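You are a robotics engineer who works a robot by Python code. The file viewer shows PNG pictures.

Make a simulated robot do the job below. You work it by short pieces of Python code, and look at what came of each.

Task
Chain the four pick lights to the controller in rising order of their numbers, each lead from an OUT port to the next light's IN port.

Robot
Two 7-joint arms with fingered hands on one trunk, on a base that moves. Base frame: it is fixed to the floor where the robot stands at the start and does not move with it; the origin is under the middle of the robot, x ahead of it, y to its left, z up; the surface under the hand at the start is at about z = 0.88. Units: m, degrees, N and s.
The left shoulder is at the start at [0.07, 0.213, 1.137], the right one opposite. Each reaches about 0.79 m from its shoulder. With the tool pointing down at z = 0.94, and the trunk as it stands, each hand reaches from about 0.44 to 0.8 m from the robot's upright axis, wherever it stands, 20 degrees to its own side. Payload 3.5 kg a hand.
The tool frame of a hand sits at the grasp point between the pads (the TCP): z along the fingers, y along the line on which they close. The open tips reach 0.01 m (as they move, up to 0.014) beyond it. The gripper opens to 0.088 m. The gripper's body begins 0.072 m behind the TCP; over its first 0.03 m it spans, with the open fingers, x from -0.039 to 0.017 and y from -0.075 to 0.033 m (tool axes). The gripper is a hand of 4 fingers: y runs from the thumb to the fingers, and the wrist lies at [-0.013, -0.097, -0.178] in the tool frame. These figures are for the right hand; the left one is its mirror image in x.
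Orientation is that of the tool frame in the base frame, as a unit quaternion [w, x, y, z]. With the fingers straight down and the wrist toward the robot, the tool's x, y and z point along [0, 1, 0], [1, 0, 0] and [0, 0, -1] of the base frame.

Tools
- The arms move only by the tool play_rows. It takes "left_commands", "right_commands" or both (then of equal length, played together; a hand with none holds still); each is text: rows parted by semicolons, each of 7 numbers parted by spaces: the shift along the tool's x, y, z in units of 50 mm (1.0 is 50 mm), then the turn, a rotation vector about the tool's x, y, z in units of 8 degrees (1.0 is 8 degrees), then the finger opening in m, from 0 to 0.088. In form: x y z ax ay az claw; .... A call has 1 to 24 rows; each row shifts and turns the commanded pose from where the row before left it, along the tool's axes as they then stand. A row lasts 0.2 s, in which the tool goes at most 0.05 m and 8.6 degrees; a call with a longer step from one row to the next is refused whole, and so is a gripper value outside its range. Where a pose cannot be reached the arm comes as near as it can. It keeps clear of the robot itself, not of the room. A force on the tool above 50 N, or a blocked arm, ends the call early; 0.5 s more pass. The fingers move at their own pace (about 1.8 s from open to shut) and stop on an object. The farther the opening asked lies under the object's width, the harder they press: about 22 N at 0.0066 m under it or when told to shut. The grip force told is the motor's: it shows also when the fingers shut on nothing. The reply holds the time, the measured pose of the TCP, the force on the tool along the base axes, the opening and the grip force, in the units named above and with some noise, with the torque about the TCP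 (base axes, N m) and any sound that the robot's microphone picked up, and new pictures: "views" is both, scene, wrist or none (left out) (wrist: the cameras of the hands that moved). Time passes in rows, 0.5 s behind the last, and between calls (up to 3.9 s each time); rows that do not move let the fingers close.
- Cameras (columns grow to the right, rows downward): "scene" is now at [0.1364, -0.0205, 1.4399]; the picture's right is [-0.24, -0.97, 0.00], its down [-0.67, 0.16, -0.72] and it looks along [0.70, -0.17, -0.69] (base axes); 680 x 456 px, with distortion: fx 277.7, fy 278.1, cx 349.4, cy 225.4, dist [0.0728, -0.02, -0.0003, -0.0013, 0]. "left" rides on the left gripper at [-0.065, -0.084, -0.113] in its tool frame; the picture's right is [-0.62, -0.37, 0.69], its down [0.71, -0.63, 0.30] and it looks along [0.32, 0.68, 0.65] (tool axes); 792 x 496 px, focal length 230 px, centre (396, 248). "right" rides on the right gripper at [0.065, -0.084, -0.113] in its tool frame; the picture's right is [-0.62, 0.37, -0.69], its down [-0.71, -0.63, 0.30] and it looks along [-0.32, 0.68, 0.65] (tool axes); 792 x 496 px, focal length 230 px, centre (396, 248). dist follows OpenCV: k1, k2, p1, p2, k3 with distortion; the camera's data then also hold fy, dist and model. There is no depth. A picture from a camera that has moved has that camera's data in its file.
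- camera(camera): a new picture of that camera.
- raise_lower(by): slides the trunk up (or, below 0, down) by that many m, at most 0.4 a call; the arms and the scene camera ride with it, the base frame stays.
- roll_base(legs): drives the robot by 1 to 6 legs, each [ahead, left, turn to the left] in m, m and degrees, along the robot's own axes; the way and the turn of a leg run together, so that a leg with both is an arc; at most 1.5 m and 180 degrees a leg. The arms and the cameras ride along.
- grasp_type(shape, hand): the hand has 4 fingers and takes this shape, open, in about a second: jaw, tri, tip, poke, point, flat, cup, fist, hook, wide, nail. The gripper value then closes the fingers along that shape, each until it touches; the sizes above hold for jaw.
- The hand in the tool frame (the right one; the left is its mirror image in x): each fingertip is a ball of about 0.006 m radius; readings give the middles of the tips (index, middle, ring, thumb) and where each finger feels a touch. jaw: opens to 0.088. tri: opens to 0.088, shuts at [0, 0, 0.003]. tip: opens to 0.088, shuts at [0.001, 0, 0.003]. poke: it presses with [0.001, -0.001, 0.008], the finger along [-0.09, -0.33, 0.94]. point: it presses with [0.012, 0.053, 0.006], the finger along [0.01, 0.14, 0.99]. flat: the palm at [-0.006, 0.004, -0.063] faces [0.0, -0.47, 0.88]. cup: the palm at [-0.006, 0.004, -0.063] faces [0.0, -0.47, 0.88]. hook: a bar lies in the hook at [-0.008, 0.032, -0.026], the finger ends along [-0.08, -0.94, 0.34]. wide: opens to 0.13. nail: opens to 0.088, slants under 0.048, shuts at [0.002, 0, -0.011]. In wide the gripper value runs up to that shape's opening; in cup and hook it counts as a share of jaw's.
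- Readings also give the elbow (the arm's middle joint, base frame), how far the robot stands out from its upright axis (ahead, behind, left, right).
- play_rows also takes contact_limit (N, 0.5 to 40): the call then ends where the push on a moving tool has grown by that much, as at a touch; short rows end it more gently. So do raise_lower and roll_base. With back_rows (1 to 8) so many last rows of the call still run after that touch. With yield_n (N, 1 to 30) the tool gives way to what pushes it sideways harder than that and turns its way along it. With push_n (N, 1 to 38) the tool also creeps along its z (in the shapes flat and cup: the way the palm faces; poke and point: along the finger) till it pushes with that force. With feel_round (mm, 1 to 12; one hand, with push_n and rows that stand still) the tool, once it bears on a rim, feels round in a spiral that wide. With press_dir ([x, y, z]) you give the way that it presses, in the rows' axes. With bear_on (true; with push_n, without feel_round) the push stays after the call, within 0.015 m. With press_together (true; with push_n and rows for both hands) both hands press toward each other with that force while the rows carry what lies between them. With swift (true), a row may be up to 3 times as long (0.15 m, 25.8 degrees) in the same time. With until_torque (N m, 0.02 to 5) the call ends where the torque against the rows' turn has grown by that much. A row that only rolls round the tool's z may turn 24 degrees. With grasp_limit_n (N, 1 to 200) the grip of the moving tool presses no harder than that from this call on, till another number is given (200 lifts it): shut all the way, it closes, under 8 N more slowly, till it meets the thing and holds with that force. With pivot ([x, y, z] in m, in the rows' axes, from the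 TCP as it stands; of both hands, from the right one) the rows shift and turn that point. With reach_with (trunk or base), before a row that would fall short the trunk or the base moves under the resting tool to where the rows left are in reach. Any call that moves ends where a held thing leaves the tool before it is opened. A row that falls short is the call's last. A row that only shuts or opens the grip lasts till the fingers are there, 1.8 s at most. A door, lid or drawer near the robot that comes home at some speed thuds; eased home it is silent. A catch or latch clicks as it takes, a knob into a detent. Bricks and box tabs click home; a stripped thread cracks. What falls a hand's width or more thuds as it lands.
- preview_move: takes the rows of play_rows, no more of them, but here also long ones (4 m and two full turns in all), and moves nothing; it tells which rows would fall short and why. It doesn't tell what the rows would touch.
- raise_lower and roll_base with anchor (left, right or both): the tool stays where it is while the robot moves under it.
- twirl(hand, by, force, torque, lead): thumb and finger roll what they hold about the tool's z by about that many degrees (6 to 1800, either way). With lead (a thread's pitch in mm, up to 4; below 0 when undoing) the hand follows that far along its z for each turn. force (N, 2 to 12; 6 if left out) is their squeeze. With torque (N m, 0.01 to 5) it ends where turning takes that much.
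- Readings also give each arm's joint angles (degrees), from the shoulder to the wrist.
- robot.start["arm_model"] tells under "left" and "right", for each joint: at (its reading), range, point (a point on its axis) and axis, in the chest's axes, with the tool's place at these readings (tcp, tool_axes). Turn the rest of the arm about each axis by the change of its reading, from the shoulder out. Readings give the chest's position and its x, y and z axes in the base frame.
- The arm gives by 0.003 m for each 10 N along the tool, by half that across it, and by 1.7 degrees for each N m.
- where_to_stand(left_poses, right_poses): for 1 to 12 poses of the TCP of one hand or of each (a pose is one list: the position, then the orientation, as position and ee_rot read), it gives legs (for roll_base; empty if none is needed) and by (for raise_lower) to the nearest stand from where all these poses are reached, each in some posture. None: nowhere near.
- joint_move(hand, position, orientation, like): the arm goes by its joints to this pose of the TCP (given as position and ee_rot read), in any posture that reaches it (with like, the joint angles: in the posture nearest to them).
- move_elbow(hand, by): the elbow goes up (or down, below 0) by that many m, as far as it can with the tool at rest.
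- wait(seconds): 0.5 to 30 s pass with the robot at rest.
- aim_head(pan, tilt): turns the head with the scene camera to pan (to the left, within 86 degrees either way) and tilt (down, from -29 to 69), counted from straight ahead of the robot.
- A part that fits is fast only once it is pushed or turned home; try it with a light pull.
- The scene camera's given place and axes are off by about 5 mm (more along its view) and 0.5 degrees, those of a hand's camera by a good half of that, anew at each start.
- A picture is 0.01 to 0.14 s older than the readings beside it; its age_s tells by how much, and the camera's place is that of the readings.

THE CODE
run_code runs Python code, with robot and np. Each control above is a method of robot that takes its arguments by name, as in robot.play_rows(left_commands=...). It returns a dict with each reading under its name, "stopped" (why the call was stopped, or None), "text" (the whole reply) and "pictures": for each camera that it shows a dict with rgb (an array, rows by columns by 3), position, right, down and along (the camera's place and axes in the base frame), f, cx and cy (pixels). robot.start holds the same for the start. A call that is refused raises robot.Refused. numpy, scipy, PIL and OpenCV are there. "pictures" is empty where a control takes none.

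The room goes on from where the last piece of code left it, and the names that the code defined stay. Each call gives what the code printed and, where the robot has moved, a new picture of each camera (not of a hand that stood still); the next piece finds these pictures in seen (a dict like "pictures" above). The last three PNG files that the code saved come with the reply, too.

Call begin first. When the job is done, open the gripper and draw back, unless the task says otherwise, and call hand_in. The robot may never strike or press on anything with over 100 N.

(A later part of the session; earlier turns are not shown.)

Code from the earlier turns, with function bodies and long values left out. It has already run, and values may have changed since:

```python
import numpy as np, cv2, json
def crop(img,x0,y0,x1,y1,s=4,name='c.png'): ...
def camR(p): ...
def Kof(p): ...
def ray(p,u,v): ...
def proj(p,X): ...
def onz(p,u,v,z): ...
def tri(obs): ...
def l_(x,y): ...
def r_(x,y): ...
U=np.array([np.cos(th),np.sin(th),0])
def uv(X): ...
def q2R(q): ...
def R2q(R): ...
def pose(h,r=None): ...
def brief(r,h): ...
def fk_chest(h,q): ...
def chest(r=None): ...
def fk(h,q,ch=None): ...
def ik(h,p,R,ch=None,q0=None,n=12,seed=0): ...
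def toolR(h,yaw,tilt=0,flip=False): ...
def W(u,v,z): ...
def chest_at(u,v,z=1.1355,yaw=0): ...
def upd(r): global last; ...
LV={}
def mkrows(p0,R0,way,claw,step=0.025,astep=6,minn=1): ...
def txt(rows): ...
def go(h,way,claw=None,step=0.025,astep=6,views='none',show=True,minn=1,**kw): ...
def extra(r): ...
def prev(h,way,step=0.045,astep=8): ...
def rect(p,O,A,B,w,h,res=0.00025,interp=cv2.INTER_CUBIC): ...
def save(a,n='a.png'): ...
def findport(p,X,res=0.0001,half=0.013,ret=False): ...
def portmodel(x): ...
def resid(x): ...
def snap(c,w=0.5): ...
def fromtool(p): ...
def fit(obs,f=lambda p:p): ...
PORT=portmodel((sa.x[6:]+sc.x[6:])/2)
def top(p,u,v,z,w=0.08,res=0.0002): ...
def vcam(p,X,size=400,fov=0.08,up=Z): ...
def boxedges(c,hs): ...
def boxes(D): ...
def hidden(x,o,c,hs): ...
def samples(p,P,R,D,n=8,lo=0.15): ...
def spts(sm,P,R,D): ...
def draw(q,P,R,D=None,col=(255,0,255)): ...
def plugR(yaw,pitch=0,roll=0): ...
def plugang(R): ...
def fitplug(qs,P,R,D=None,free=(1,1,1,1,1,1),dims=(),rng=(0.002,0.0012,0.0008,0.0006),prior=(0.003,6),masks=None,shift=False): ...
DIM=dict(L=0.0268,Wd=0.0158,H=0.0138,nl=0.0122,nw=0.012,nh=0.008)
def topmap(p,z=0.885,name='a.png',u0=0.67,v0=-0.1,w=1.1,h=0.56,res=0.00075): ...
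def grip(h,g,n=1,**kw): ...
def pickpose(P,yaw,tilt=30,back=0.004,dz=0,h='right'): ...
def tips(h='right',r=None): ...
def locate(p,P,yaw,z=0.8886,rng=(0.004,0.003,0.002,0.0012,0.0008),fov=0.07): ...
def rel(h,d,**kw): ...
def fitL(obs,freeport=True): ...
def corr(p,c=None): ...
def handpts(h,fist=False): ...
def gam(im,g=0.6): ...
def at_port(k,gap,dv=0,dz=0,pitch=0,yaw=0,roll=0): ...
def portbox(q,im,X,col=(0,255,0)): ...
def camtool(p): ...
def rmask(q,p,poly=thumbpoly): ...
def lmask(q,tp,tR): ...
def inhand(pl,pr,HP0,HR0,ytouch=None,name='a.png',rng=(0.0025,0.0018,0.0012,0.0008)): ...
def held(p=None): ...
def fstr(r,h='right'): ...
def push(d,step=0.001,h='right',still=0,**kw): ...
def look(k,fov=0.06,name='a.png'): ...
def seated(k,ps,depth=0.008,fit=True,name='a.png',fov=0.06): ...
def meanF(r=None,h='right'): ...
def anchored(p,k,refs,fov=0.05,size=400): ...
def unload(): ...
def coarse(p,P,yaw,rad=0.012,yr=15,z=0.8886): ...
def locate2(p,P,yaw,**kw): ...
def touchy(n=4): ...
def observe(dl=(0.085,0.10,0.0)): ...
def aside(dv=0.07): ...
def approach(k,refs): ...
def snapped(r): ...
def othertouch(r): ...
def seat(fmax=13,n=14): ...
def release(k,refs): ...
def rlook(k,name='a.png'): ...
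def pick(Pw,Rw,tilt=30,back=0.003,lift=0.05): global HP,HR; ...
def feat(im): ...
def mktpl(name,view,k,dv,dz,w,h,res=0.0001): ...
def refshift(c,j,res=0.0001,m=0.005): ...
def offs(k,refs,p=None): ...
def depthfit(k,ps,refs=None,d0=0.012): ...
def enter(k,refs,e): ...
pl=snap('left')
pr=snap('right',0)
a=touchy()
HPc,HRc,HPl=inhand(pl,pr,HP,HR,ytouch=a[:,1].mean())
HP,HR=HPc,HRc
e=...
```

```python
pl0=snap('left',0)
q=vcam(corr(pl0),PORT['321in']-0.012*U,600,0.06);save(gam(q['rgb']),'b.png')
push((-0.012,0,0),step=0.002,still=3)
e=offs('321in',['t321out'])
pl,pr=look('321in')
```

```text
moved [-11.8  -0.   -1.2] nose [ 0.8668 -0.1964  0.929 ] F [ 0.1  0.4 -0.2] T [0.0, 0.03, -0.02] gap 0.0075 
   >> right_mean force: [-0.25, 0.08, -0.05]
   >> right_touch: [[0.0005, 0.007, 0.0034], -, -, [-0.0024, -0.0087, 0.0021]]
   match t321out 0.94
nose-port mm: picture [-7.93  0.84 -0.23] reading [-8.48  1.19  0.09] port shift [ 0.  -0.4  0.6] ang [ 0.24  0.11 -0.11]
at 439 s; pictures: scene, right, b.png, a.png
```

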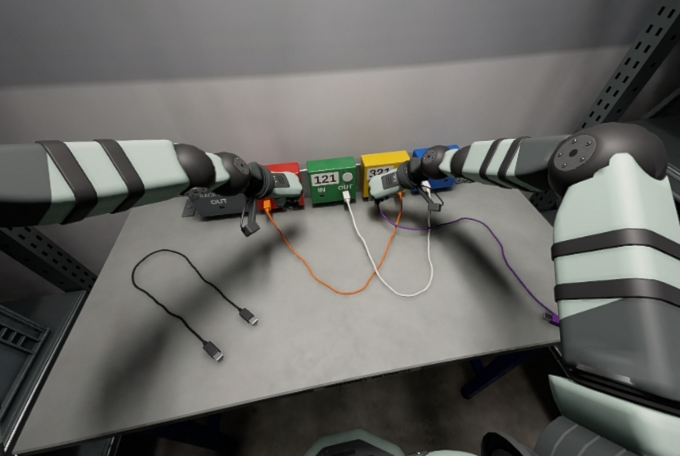

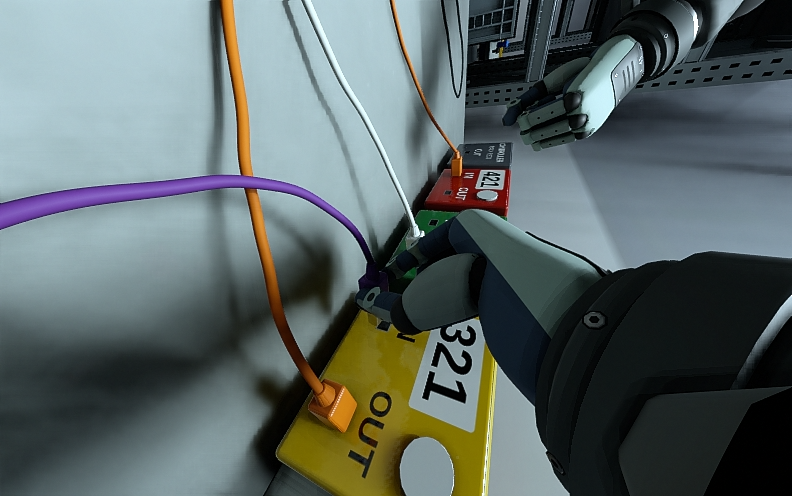

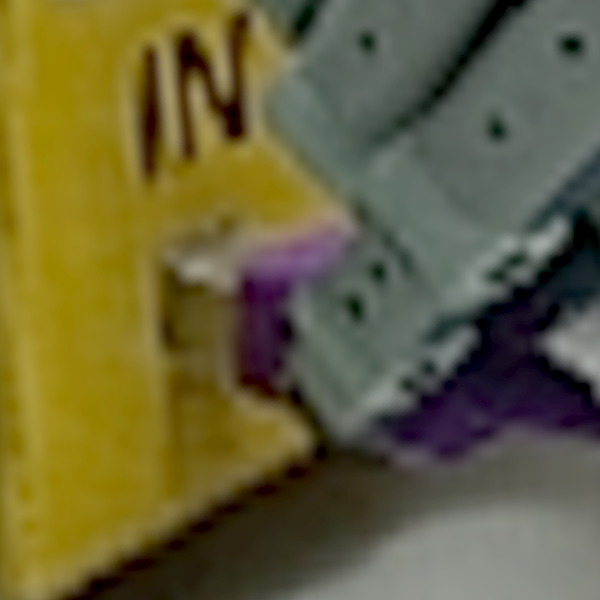

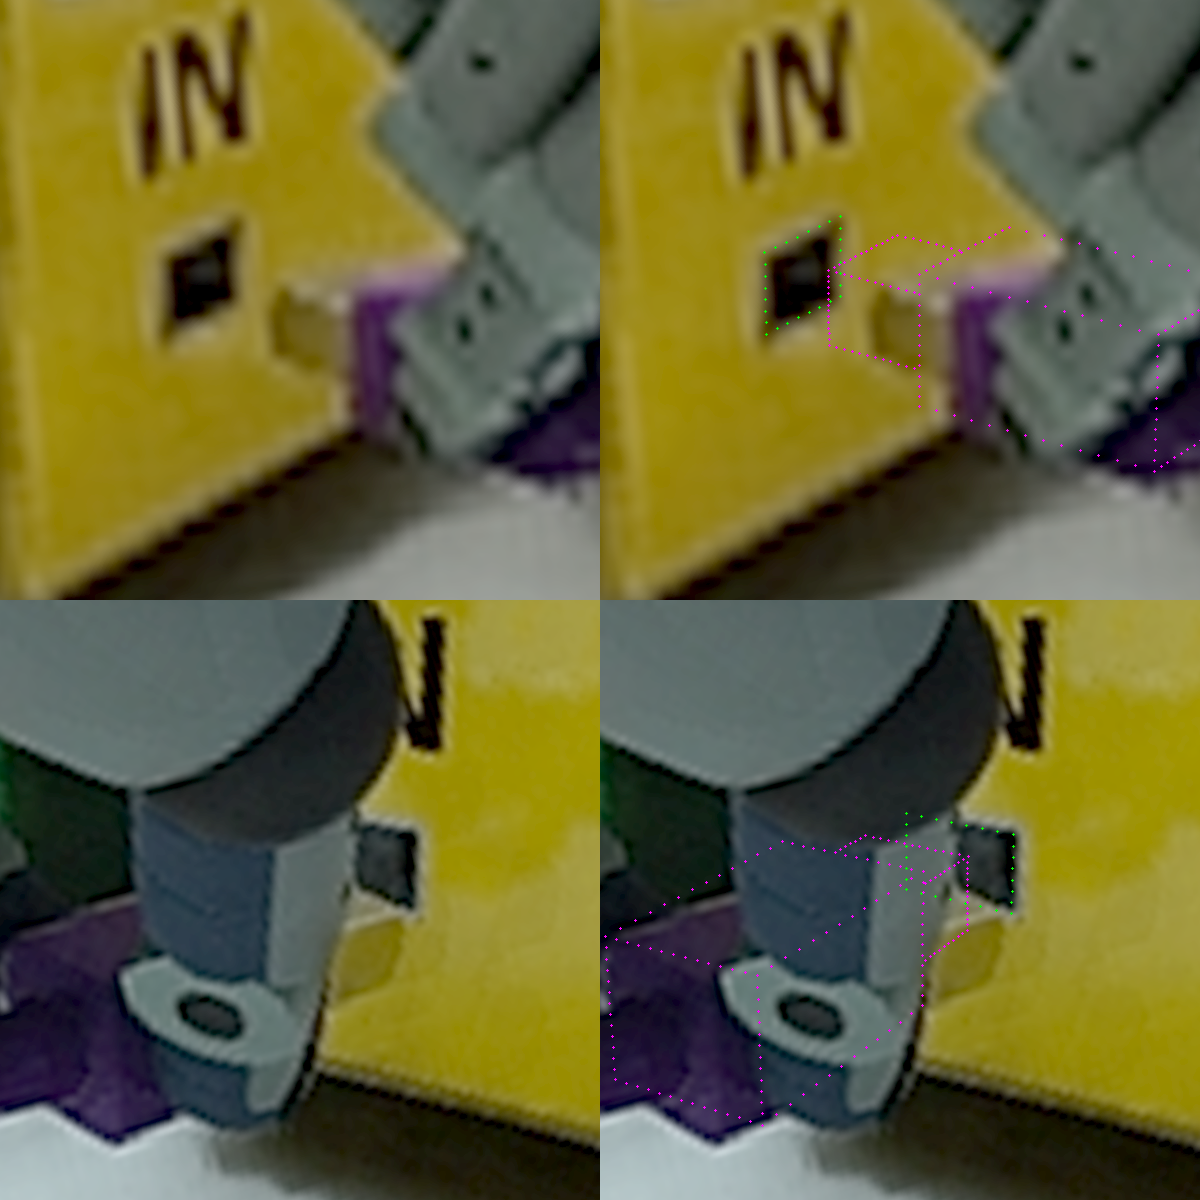

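```python
go('left',(W(0.72,0.20,1.09),toolR('left',45,20)),show=False)
push((-0.04,0.0,0.03),step=0.008)
go('right',[(W(0.76,-0.12,0.965),toolR('right',20,32)),(W(0.75,-0.04,0.915),toolR('right',48,32))],step=0.01,astep=4)
r=push((0,0,-0.03),step=0.002,contact_limit=2)
P,R=held()
r=grip('right',0.036,2);extra(r);push((0,0,0.035),step=0.01)
p=snap('right');Pw,Rw,im=locate2(p,P,45,rad=0.012,yr=30);save(gam(im))
topmap(snap('scene',0),name='b.png')
```

```text
moved [-40.   -2.1  29.5] nose [ 0.8262 -0.1967  0.959 ] F [ 1.3 -1.7 -0.1] T [-0.01, -0.01, 0.02] gap 0.0073 
   >> right_touch: [[0.0004, 0.0063, 0.0036], -, -, [0.0012, -0.0082, 0.0026]]
right uv [ 0.7504 -0.0395  0.9158] F(uv) [ 0.  -1.2 -0.3] T [-0.01, 0.0, -0.03] gap 0.0073 gf 22.1 stop None t 448.4
   err mm [0.4125 0.4575 0.8   ] deg [ 0.02 -0.07 -0.22] q [110.0, 10.5, 22.6, 64.9, -36.2, -52.0, -120.0]
   >> right_touch: [[0.0006, 0.0069, 0.0046], -, -, [-0.0003, -0.0088, 0.0026]]
   >> right joints allow a turn about the tool's z of: [350.0, -70.0]
moved [ -1.6  -0.7 -24. ] nose [ 0.7709 -0.0177  0.8893] F [-0.3  0.2  0.4] T [0.02, -0.01, 0.02] gap 0.0073 stopped in row 14 (right hand): the force on the tool change
   >> right_touch: [[0.0009, 0.0071, 0.0042], -, -, [0.0016, -0.0078, 0.0027]]
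   >> left_mean force: [0.2, -0.09, 0.14]
   >> right_mean force: [0.07, 0.09, 0.12]
   >> right joints allow a turn about the tool's z of: [350.0, -70.0]
moved [-0.2 -0.9 35.3] nose [ 0.7708 -0.0187  0.9244] F [ 1.   0.5 -0.6] T [0.01, 0.03, -0.03] gap 0.0355 
plug [ 0.7547 -0.0378  0.8886] [55.5391 -0.      0.    ]
at 455 s; pictures: scene, right, left, a.png, b.png
```

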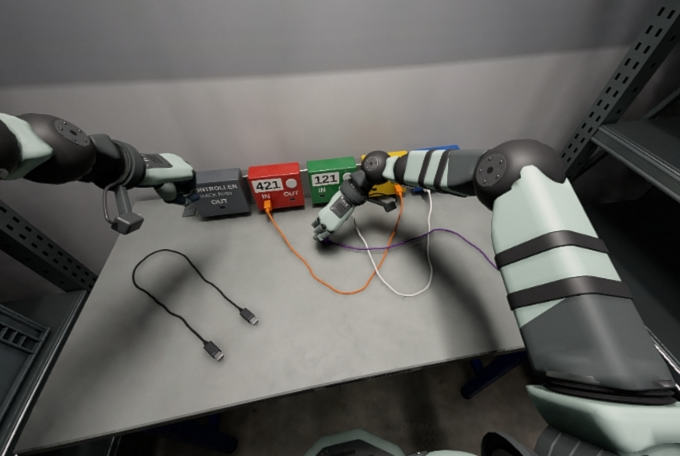

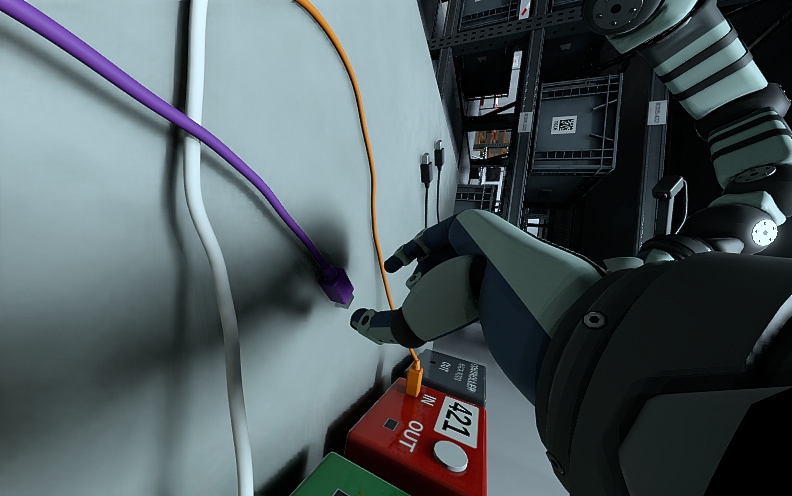

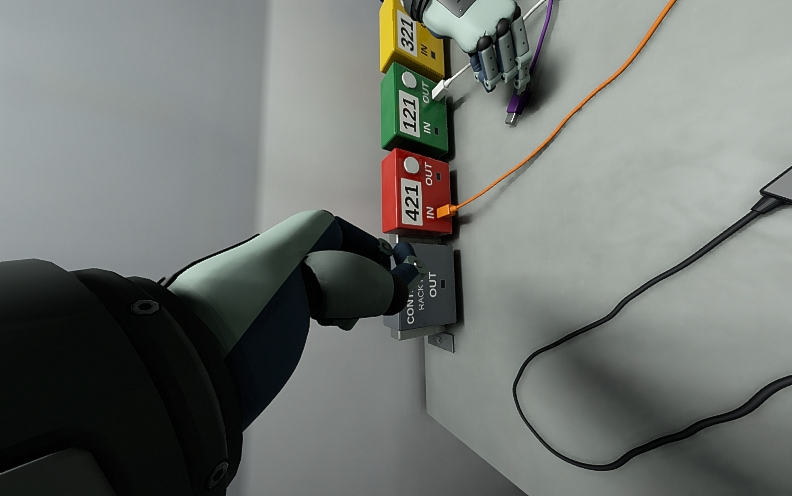

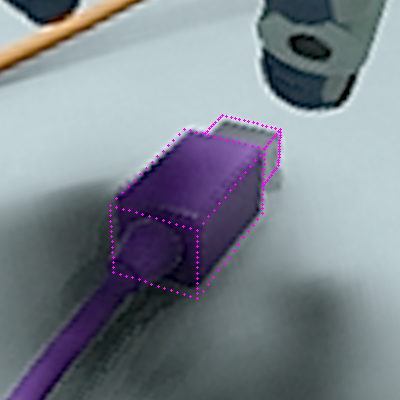

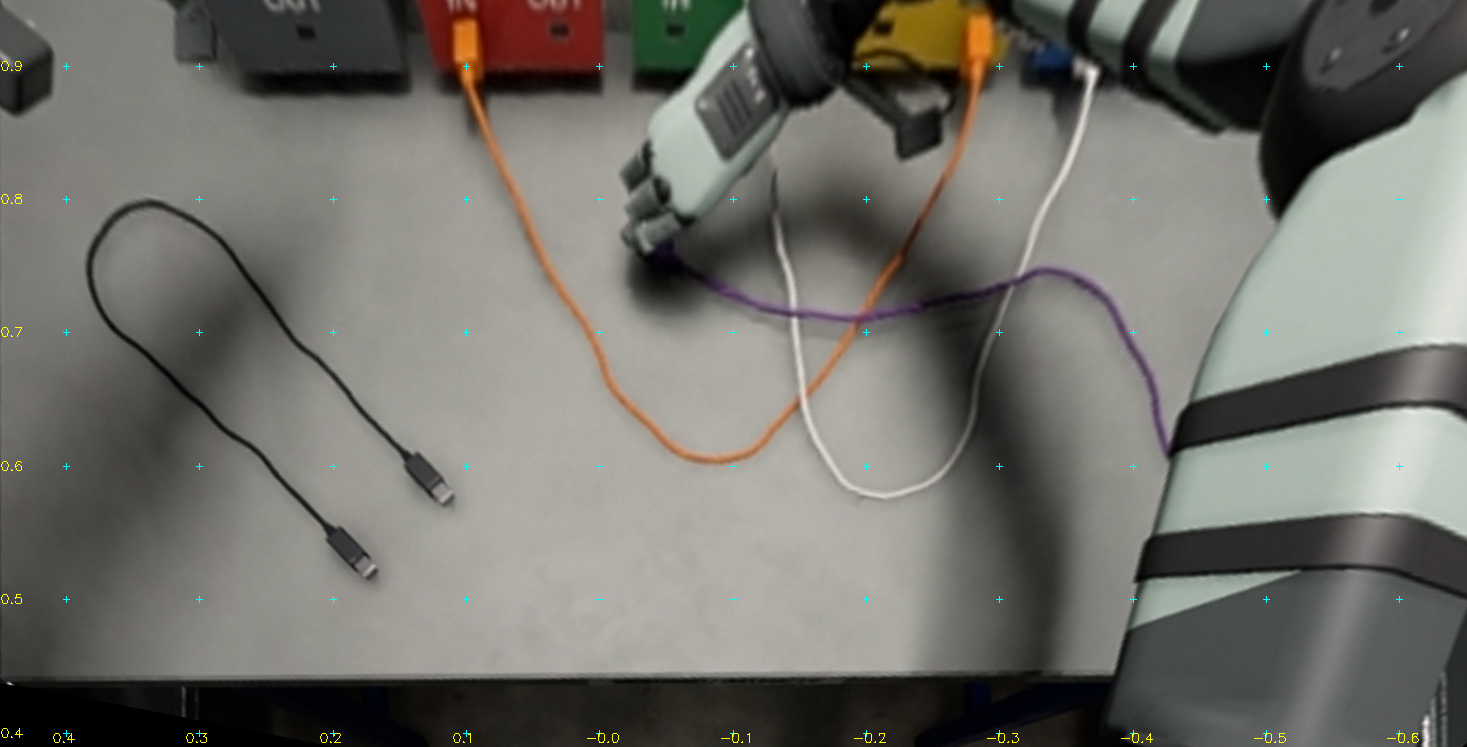

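```python
p1_=LV['right']
go('right',pickpose(Pw,55,28,back=0.0,dz=0.05),step=0.01,show=False);p2_=snap('right')
go('right',pickpose(Pw+W(0.02,0.03,0),30,22,back=0.0,dz=0.05),step=0.01,show=False);p3_=snap('right')
qs=[vcam(corr(p),Pw+Rw[:,0]*0.004,500,0.06) for p in (p1_,p2_,p3_)]
for q in qs:q['rgb']=gam(q['rgb'],0.6)
P2,R2,_=fitplug(qs,Pw,plugR(55,-4),rng=(0.002,0.0015,0.001,0.0008),prior=(0.003,6),shift=True)
print(uv(P2),plugang(R2))
save(np.vstack([np.hstack([q['rgb'] for q in qs]),np.hstack([draw(q,P2,R2) for q in qs])]))
```

```text
[ 0.7557 -0.0341  0.8863] [56.0281 -2.7041  1.1866]
at 458 s; pictures: scene, right, a.png
```

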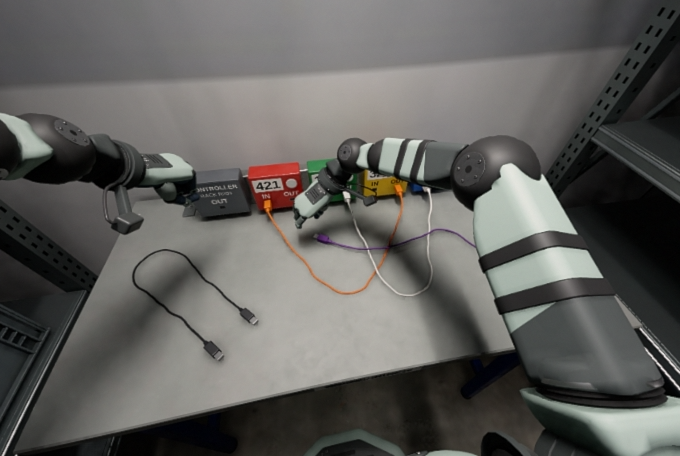

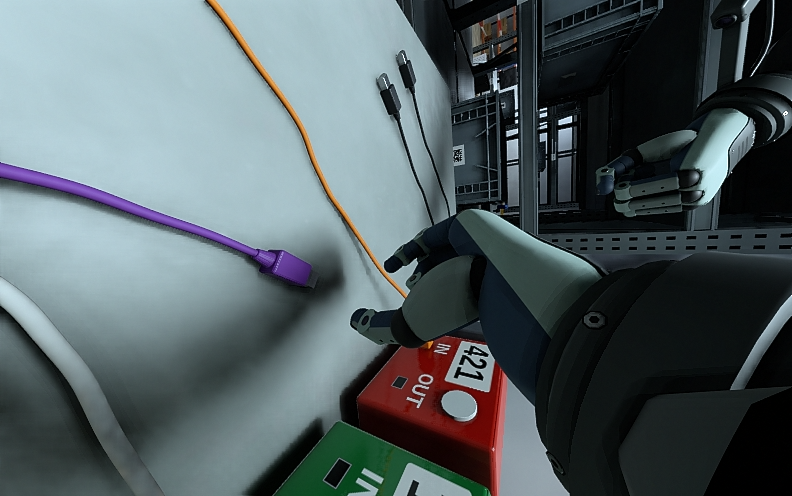

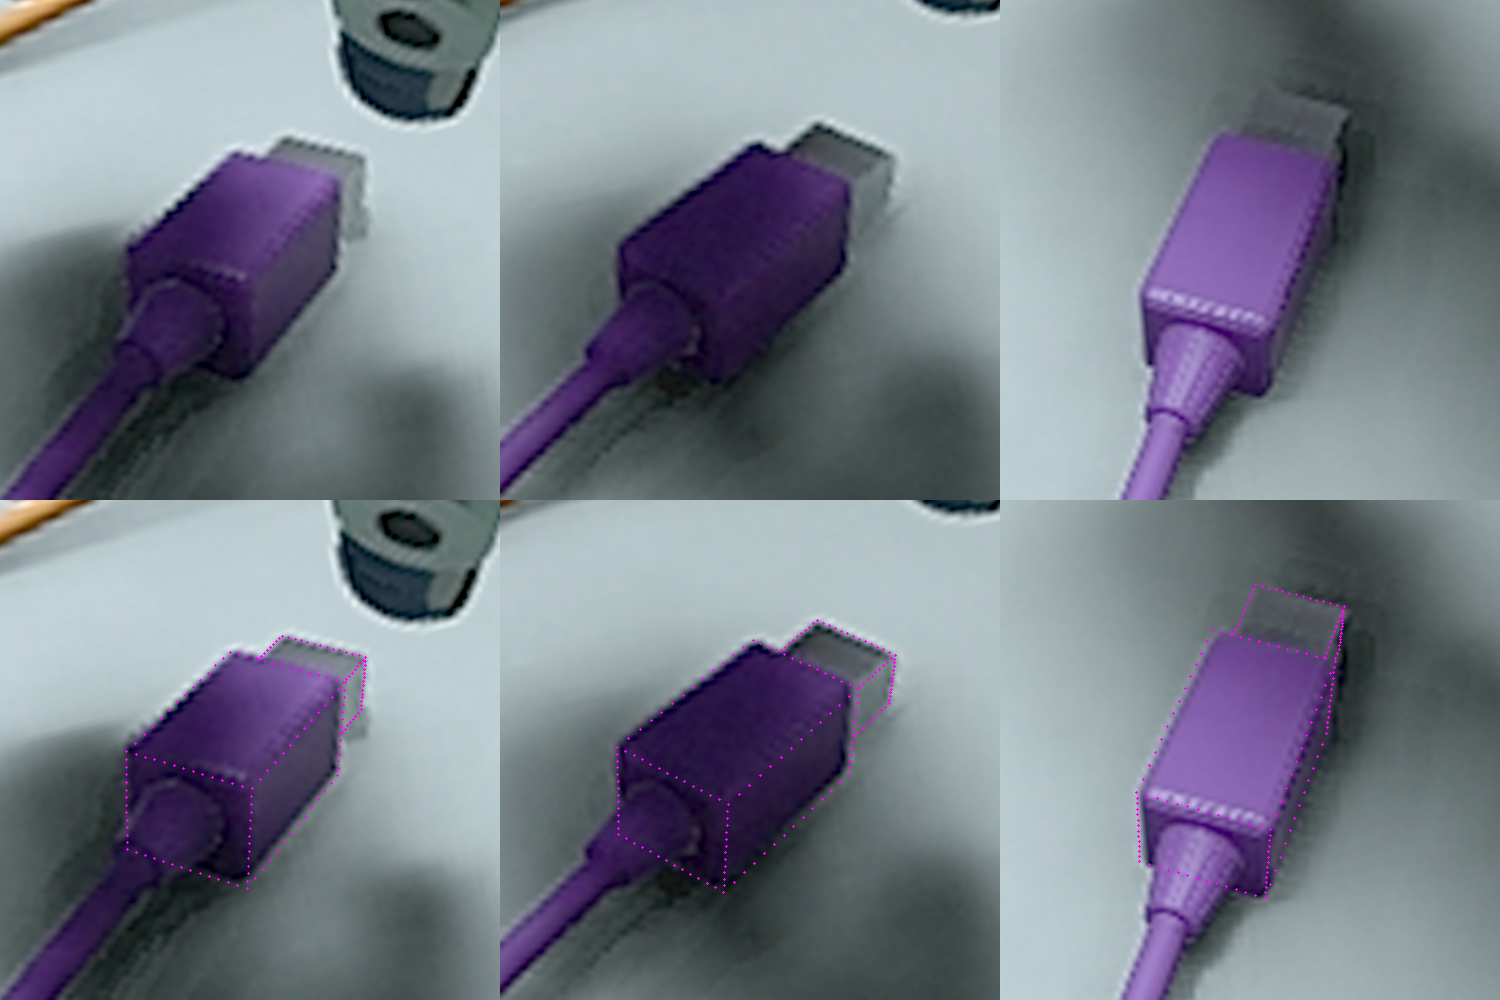

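```python
Pw=W(0.755,-0.0365,0.8886);Rw=plugR(56,-1.5)
go('right',pickpose(Pw,56,31,back=0.0015,dz=0.03),step=0.01,show=False)
pick(Pw,Rw,tilt=31,back=0.0015,lift=0.06)
go('right',[(W(0.745,-0.10,0.975),toolR('right',25,32)),(W(0.74,-0.17,0.975),toolR('right',0,32))],step=0.012,astep=4)
go('left',[(W(0.77,0.04,1.04),toolR('left',20,25))],show=False)
observe()
pl=snap('left');pr=snap('right',0);a=touchy()
HPc,HRc,HPl=inhand(pl,pr,HP,HR,ytouch=a[:,1].mean())
```

```text
right uv [ 0.7531 -0.0391  0.894 ] F(uv) [ 0.1 -0.2  1.4] T [-0.02, 0.01, 0.01] gap 0.0355 gf 0.0 stop None t 462.1
   err mm [ 0.1236 -0.8364  2.271 ] deg [ 0.1  -0.2   0.06] q [100.9, 8.1, 25.7, 50.7, -40.3, -63.7, -120.4]
   >> right joints allow a turn about the tool's z of: [360.0, -70.0]
right uv [ 0.7529 -0.039   0.8937] F(uv) [-0.1 -0.6  0. ] T [0.02, 0.01, 0.02] gap 0.0087 gf 21.4 stop None t 465.1
   >> left_mean force: [-0.33, -0.13, 0.2]
   >> right_mean force: [0.31, 0.17, -0.03]
   >> right_touch: [[0.0017, 0.0055, 0.0026], -, -, [-0.0003, -0.0093, 0.0015]]
   >> right joints allow a turn about the tool's z of: [360.0, -70.0]
HP [-0.1714 -0.3526  6.0699]
moved [ 1.4  1.3 59.2] nose [ 0.7706 -0.014   0.9472] F [-0.  -0.7  0.3] T [0.03, 0.01, -0.02] gap 0.0086 
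   >> right_touch: [[0.0009, 0.0061, 0.0034], -, -, [-0.0004, -0.01, 0.0017]]
right uv [ 0.7398 -0.1706  0.9741] F(uv) [ 0.3  0.2 -0.6] T [0.02, -0.01, 0.02] gap 0.0086 gf 22.2 stop None t 471.3
   err mm [-0.1932 -0.6119 -0.9   ] deg [-0.58 -0.08  0.27] q [140.0, 22.3, 6.1, 104.7, -22.7, -13.7, -105.3]
   >> right_touch: [[0.0011, 0.0065, 0.0031], -, -, [0.0013, -0.0088, 0.0011]]
   >> right joints allow a turn about the tool's z of: [80.0, -90.0]
left uv [ 0.824  -0.0704  0.9707] F(uv) [-0.1  0.6 -0.6] T [-0.02, 0.03, 0.02] gap 0.0 gf 0.1 stop None t 477.2
   err mm [-0.9781  0.4617  1.3456] deg [-0.36  0.15 -0.36] q [114.8, 0.8, 40.6, 62.0, 3.5, -28.4, -92.8]
   >> right_touch: [[0.0012, 0.007, 0.0034], -, -, [0.0008, -0.0088, 0.0025]]
   >> left joints allow a turn about the tool's z of: [30.0, -130.0]
touch [[0.7, 6.8, 2.7], [0.8, -9.0, 1.8]]
before [-0.1714 -0.3526  6.0699] [ 0.2657 -0.3897 -0.4003] 
left fit [-0.2156 -1.1489  4.3414] [ 2.7905 -4.2155 20.3998] 
right fit [ 0.5452 -1.1     2.9076]
at 480 s; pictures: scene, right, left, a.png
```

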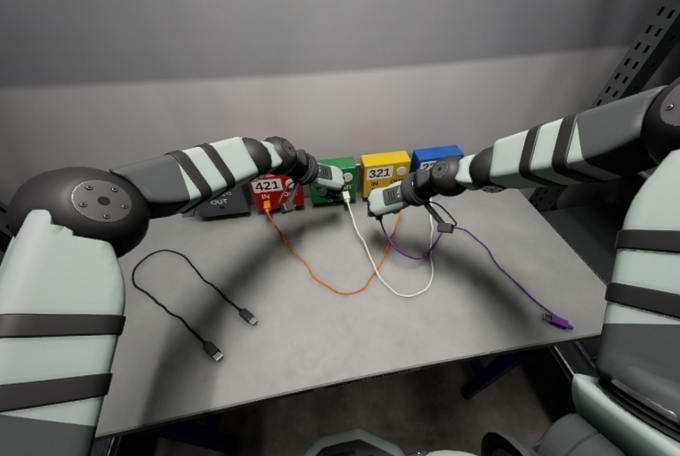

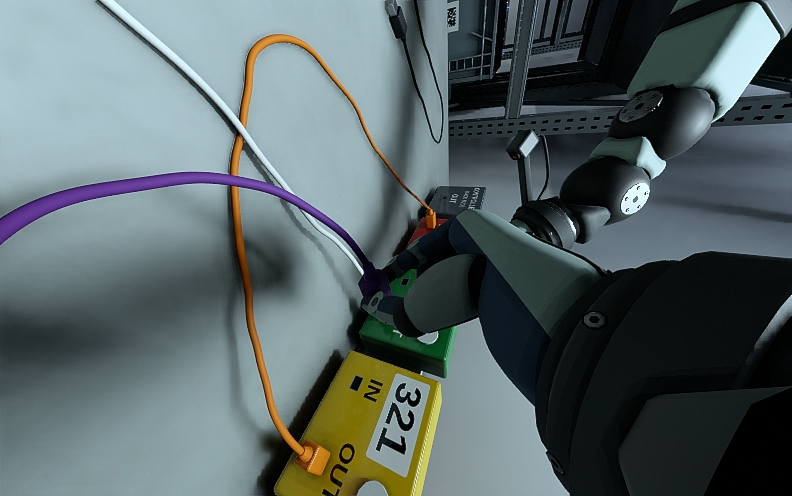

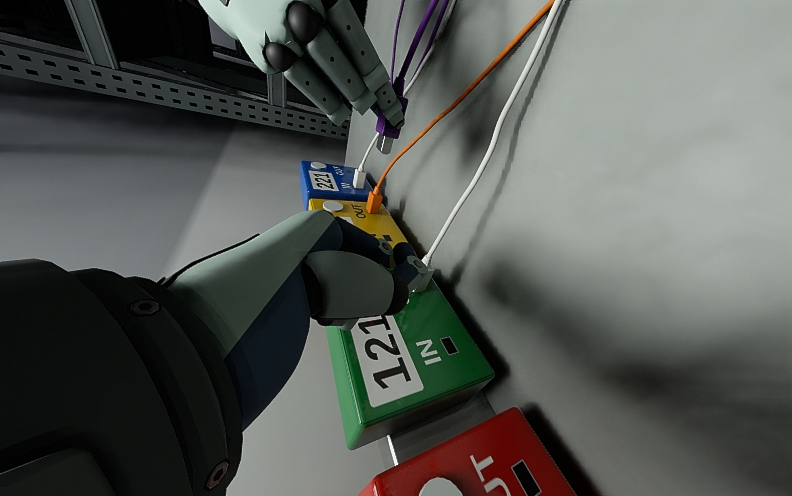

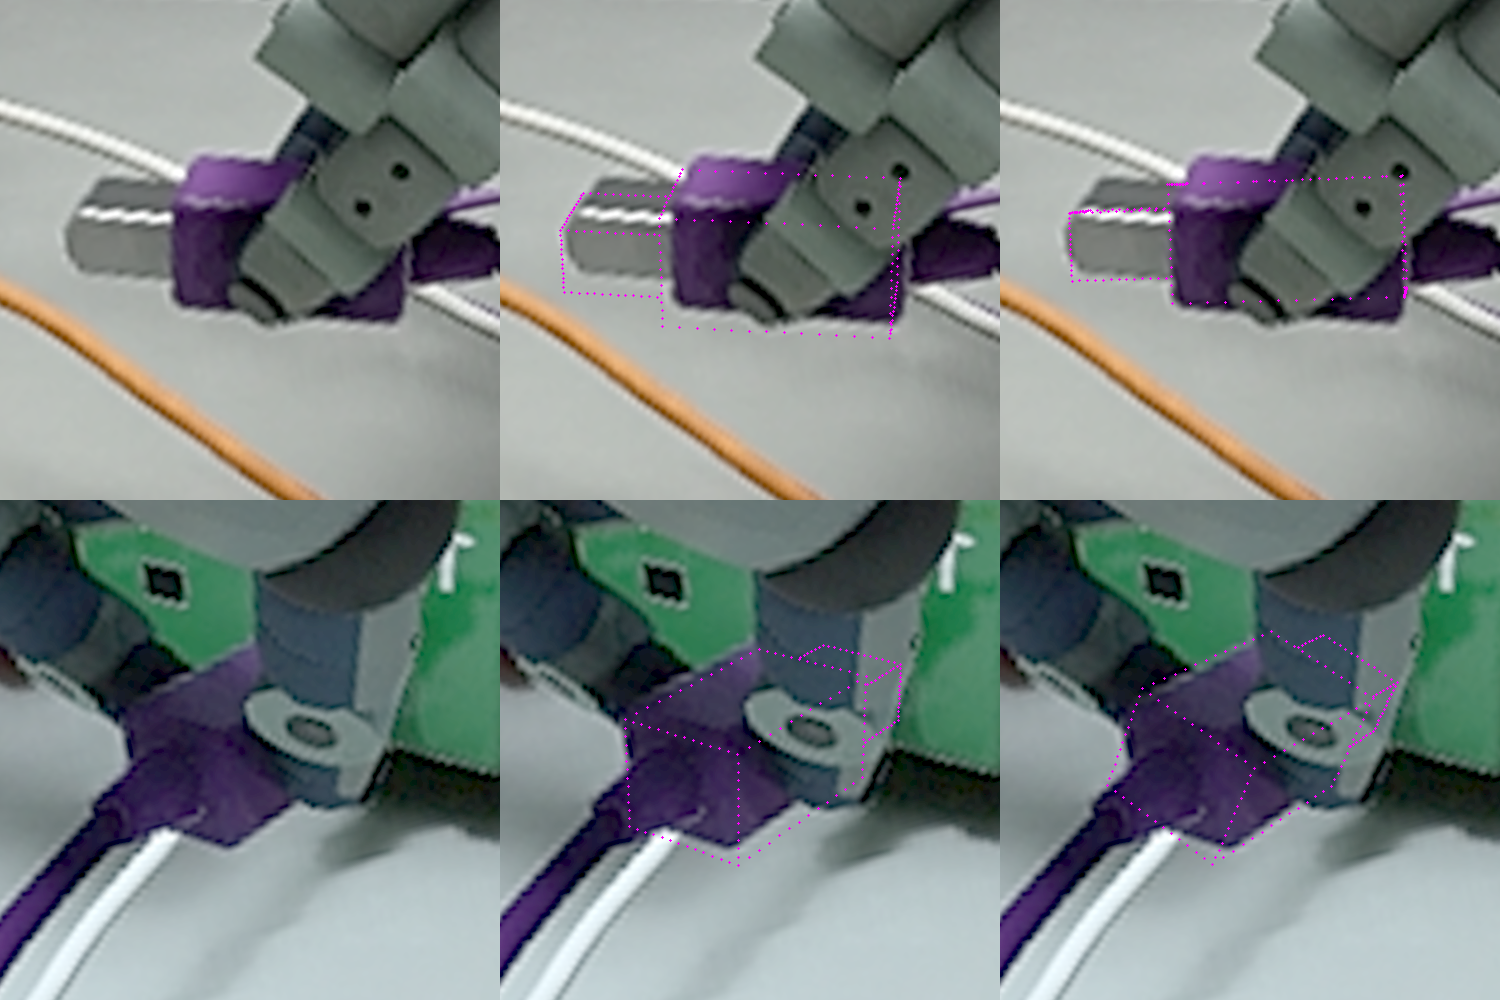

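```python
def inhand(pl,pr,HP0,HR0,ytouch=None,name='a.png'):
    tp,tR=camtool(pr);P,R=tp+tR@HP0,tR@HR0
    cl,cr=corr(pl),corr(pr)
    ql=vcam(cl,P+R[:,0]*0.004,500,0.06);qr=vcam(cr,P,500,0.06)
    ml=lmask(ql,tp,tR);mr=rmask(qr,cr)
    ql['rgb']=gam(ql['rgb']);qr['rgb']=gam(qr['rgb'],0.5)
    y0=HP0[1] if ytouch is None else ytouch
    def fixy(P2,q):
        d=P2-q['position'];d/=np.linalg.norm(d);return P2+d*(y0-(tR.T@(P2-tp))[1])/(d@tR[:,1])
    def grid(q,m,P_):
        g=cv2.GaussianBlur(np.sqrt(q['rgb'].astype(np.float32)+4),(0,0),3);gx=cv2.Sobel(g,cv2.CV_32F,1,0);gy=cv2.Sobel(g,cv2.CV_32F,0,1)
        sm=samples(q,P_,R,DIM);X,T=spts(sm,P_,R,DIM);a0=proj(q,X);t=proj(q,X+T*0.01)-a0;t/=np.linalg.norm(t,axis=1)[:,None]
        ai=np.clip(a0.round().astype(int),0,499);w=np.array([1 if s_[3] else 0.4 for s_ in sm])*(~m[ai[:,1],ai[:,0]])
        oo=np.array([(x,y) for x in range(-36,37,2) for y in range(-36,37,2)]);a=(a0[None]+oo[:,None]).astype(np.float32)
        e=np.linalg.norm(-cv2.remap(gx,a[...,0],a[...,1],1)*t[None,:,1,None]+cv2.remap(gy,a[...,0],a[...,1],1)*t[None,:,0,None],axis=2)
        o=oo[(np.sqrt(e)*w).sum(1).argmax()];return P_+(o[0]*q['right']+o[1]*q['down'])*0.06/500
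    Pl=fixy(grid(ql,ml,P),ql);P2=fixy(grid(qr,mr,P),qr);Rl=R
    for rr in (0.001,0.0008,0.0006):
        ql2=dict(ql);ql2['position']=ql['position']+(P2-Pl)
        Pj,Rl,_=fitplug([ql2,qr],P2,Rl,rng=(rr,),prior=(0.001,1.5),masks=[ml,mr])
        Pl=fixy(fitplug([ql],Pl,Rl,free=(1,1,1,0,0,0),rng=(rr,),prior=(0.001,3),masks=[ml])[0],ql)
        P2=fixy(fitplug([qr],P2,Rl,free=(1,1,1,0,0,0),rng=(rr,),prior=(0.001,3),masks=[mr])[0],qr)
    print('before',HP0*1000,plugang(R),'\nleft fit',tR.T@(Pl-tp)*1000,plugang(Rl),'\nright fit',tR.T@(P2-tp)*1000)
    save(np.vstack([np.hstack([ql['rgb'],draw(ql,P,R),draw(ql,Pl,Rl)]),np.hstack([qr['rgb'],draw(qr,P,R),draw(qr,P2,Rl)])]),name)
    return tR.T@(P2-tp),tR.T@Rl,tR.T@(Pl-tp)
HPc,HRc,HPl=inhand(pl,pr,HP,HR,ytouch=a[:,1].mean())
```

```text
before [-0.1714 -0.3526  6.0699] [ 0.2657 -0.3897 -0.4003] 
left fit [-0.0305 -1.1     3.9889] [-0.3376 -0.4521 -1.2557] 
right fit [-0.55   -1.1     3.2446]
at 480 s; pictures: a.png
```

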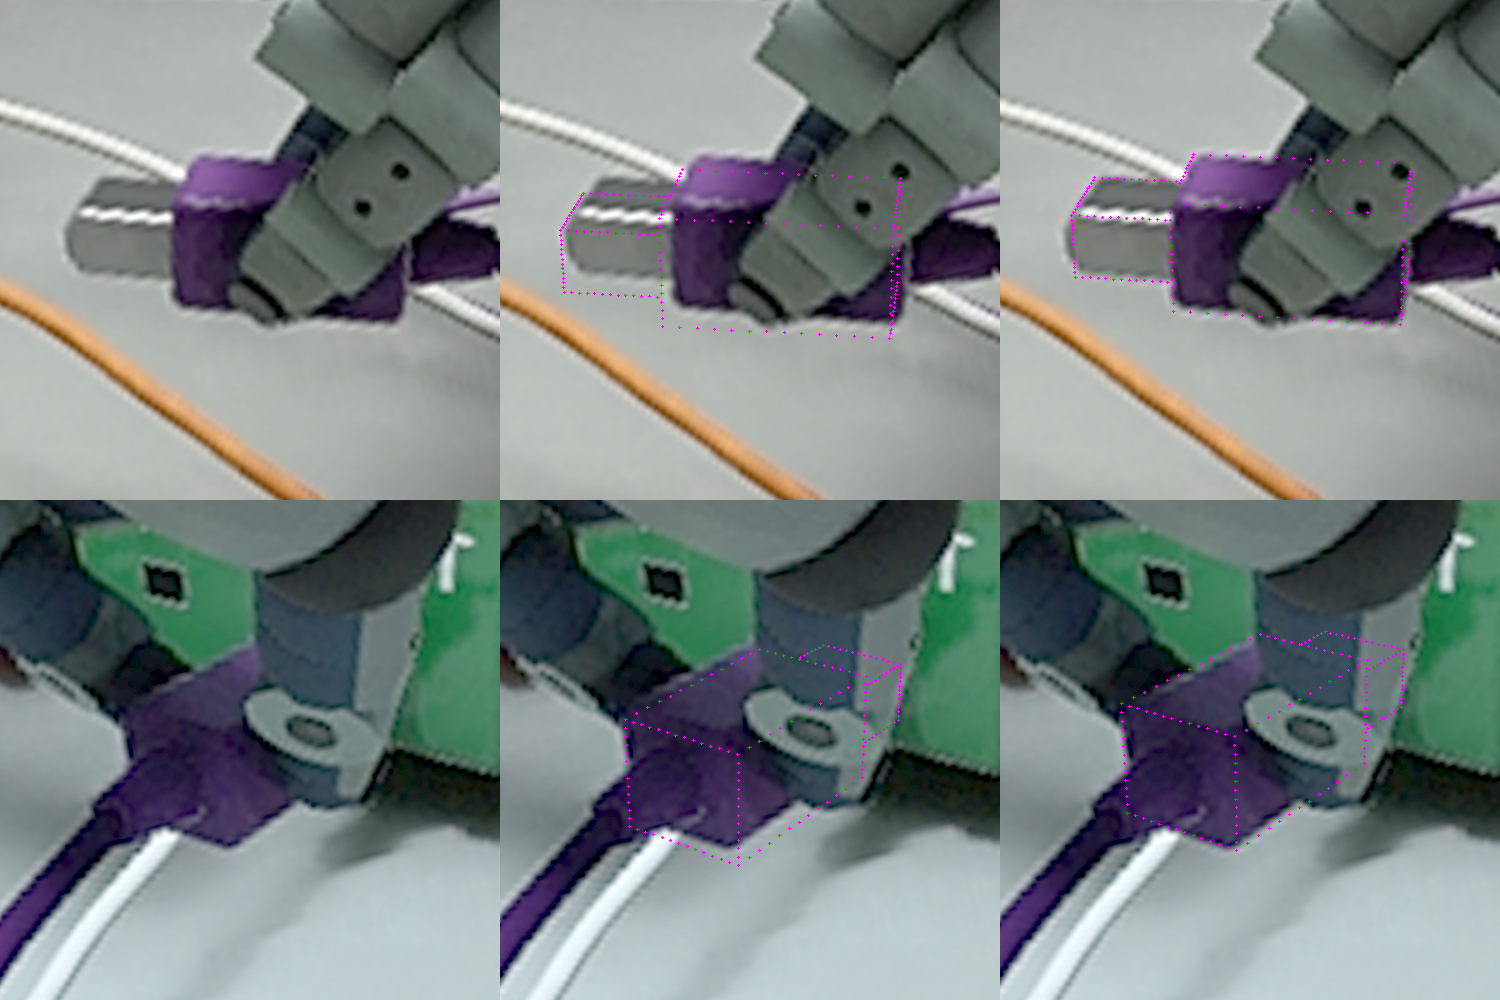

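```python
HP,HR=HPc,HRc
aside(0.075)
go('right',at_port('321in',0.05,dv=0.01,dz=0.025),step=0.01,show=False)
e=approach('321in',['t321out'])
pl,pr=look('321in')
```

```text
right uv [ 0.8412 -0.1957  0.9297] F(uv) [-0.1 -0.4  0.1] T [0.0, 0.02, 0.01] gap 0.0086 gf 21.8 stop None t 486.0
   err mm [ 0.8847  0.6878 -1.601 ] deg [0.02 0.29 0.2 ] q [117.5, 21.8, 12.4, 70.3, -27.7, -27.2, -101.3]
   >> right_touch: [[0.0009, 0.0075, 0.0025], -, -, [0.0, -0.0098, 0.0023]]
   >> right joints allow a turn about the tool's z of: [140.0, -150.0]
   match t321out 0.93
nose-port mm: picture [-4.97 -0.26 -2.01] reading [-6.42  0.78 -1.83] port shift [-0.   0.4  0.7] ang [ 0.18 -0.29 -0.04]
moved [ 1.7 -0.4  1.9] nose [ 0.8704 -0.1971  0.9289] F [ 0.2 -1.1 -1.2] T [0.02, -0.02, 0.0] gap 0.0086 
   >> right_touch: [[0.0005, 0.0062, 0.0026], -, -, [0.0006, -0.0093, 0.0023]]
   match t321out 0.94
nose-port mm: picture [-4.19 -0.4   0.21] reading [-4.74  0.18  0.07] port shift [-0.   1.5  0.5] ang [ 0.28 -0.28 -0.05]
at 489 s; pictures: scene, right, left, a.png
```

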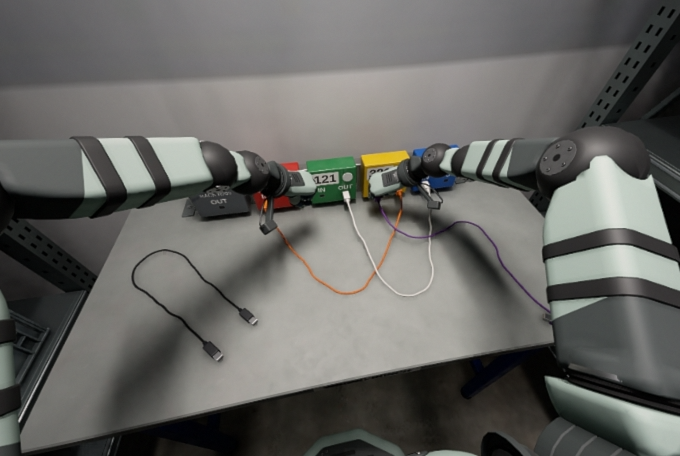

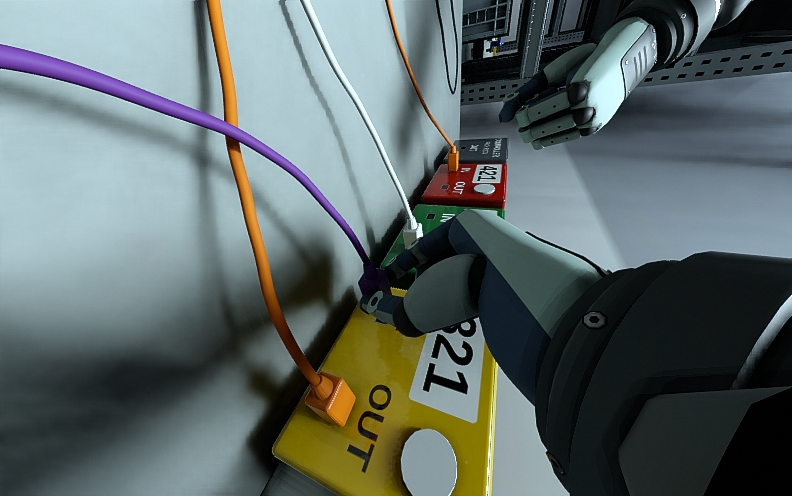

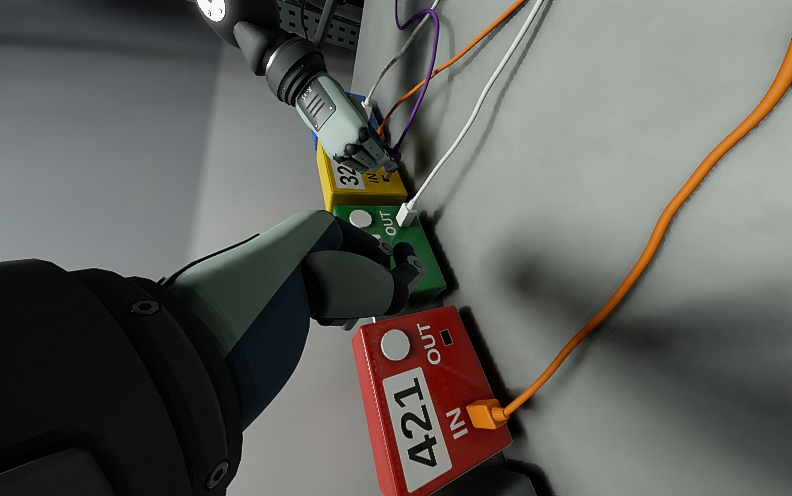

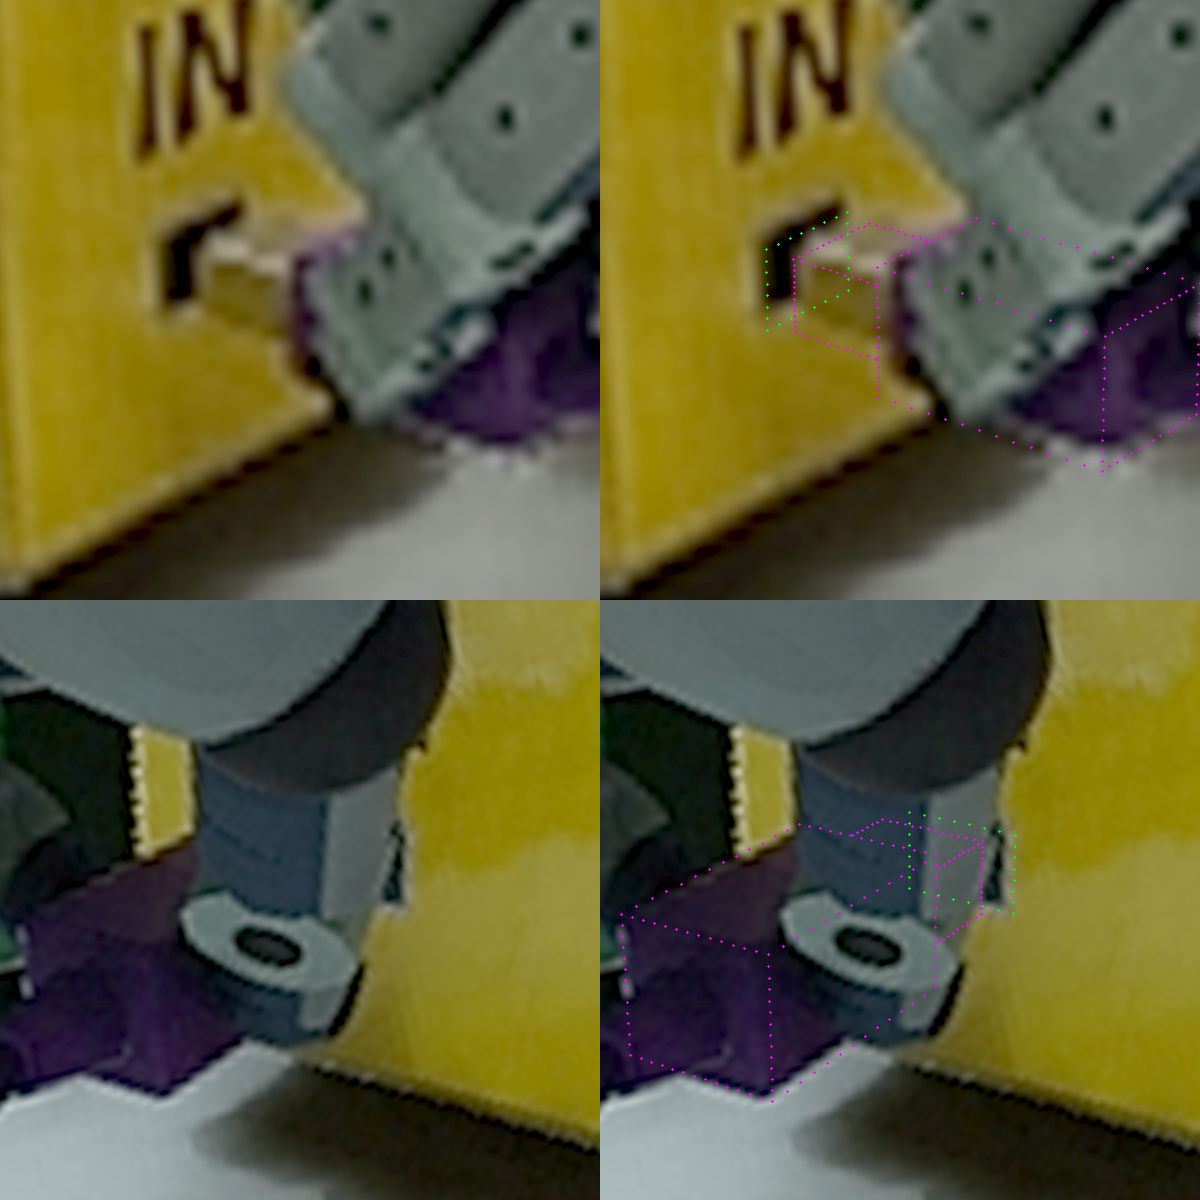

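```python
push((0,0.0011,-0.0004))
e=offs('321in',['t321out'])
r=push((0.013,0,0),step=0.001,contact_limit=2.5)
e=offs('321in',['t321out'])
pl,pr=look('321in')
```

```text
moved [-0.   1.  -0.3] nose [ 0.8704 -0.1963  0.9286] F [ 0.7 -0.6  0.4] T [-0.01, 0.0, -0.03] gap 0.0086 
   >> right_touch: [[0.001, 0.0071, 0.0031], -, -, [-0.0007, -0.009, 0.0027]]
   match t321out 0.94
nose-port mm: picture [-4.39  0.98 -0.31] reading [-4.67  1.3  -0.13] port shift [-0.   1.   0.5] ang [ 0.31 -0.33 -0.04]
moved [ 5.   0.7 -0.3] nose [ 0.8754 -0.1955  0.9284] F [ 0.3 -0.8  0.5] T [-0.02, 0.0, 0.02] gap 0.0086 stopped in row 8 (right hand): the force on the tool changed
   >> right_touch: [[0.0008, 0.0073, 0.0029], -, -, [0.0017, -0.0083, 0.0019]]
   match t321out 0.93
nose-port mm: picture [ 0.88  1.15 -1.05] reading [-0.55  1.4   0.37] port shift [0.  0.  0.7] ang [ 0.15 -0.28 -0.08]
at 493 s; pictures: scene, right, a.png
```

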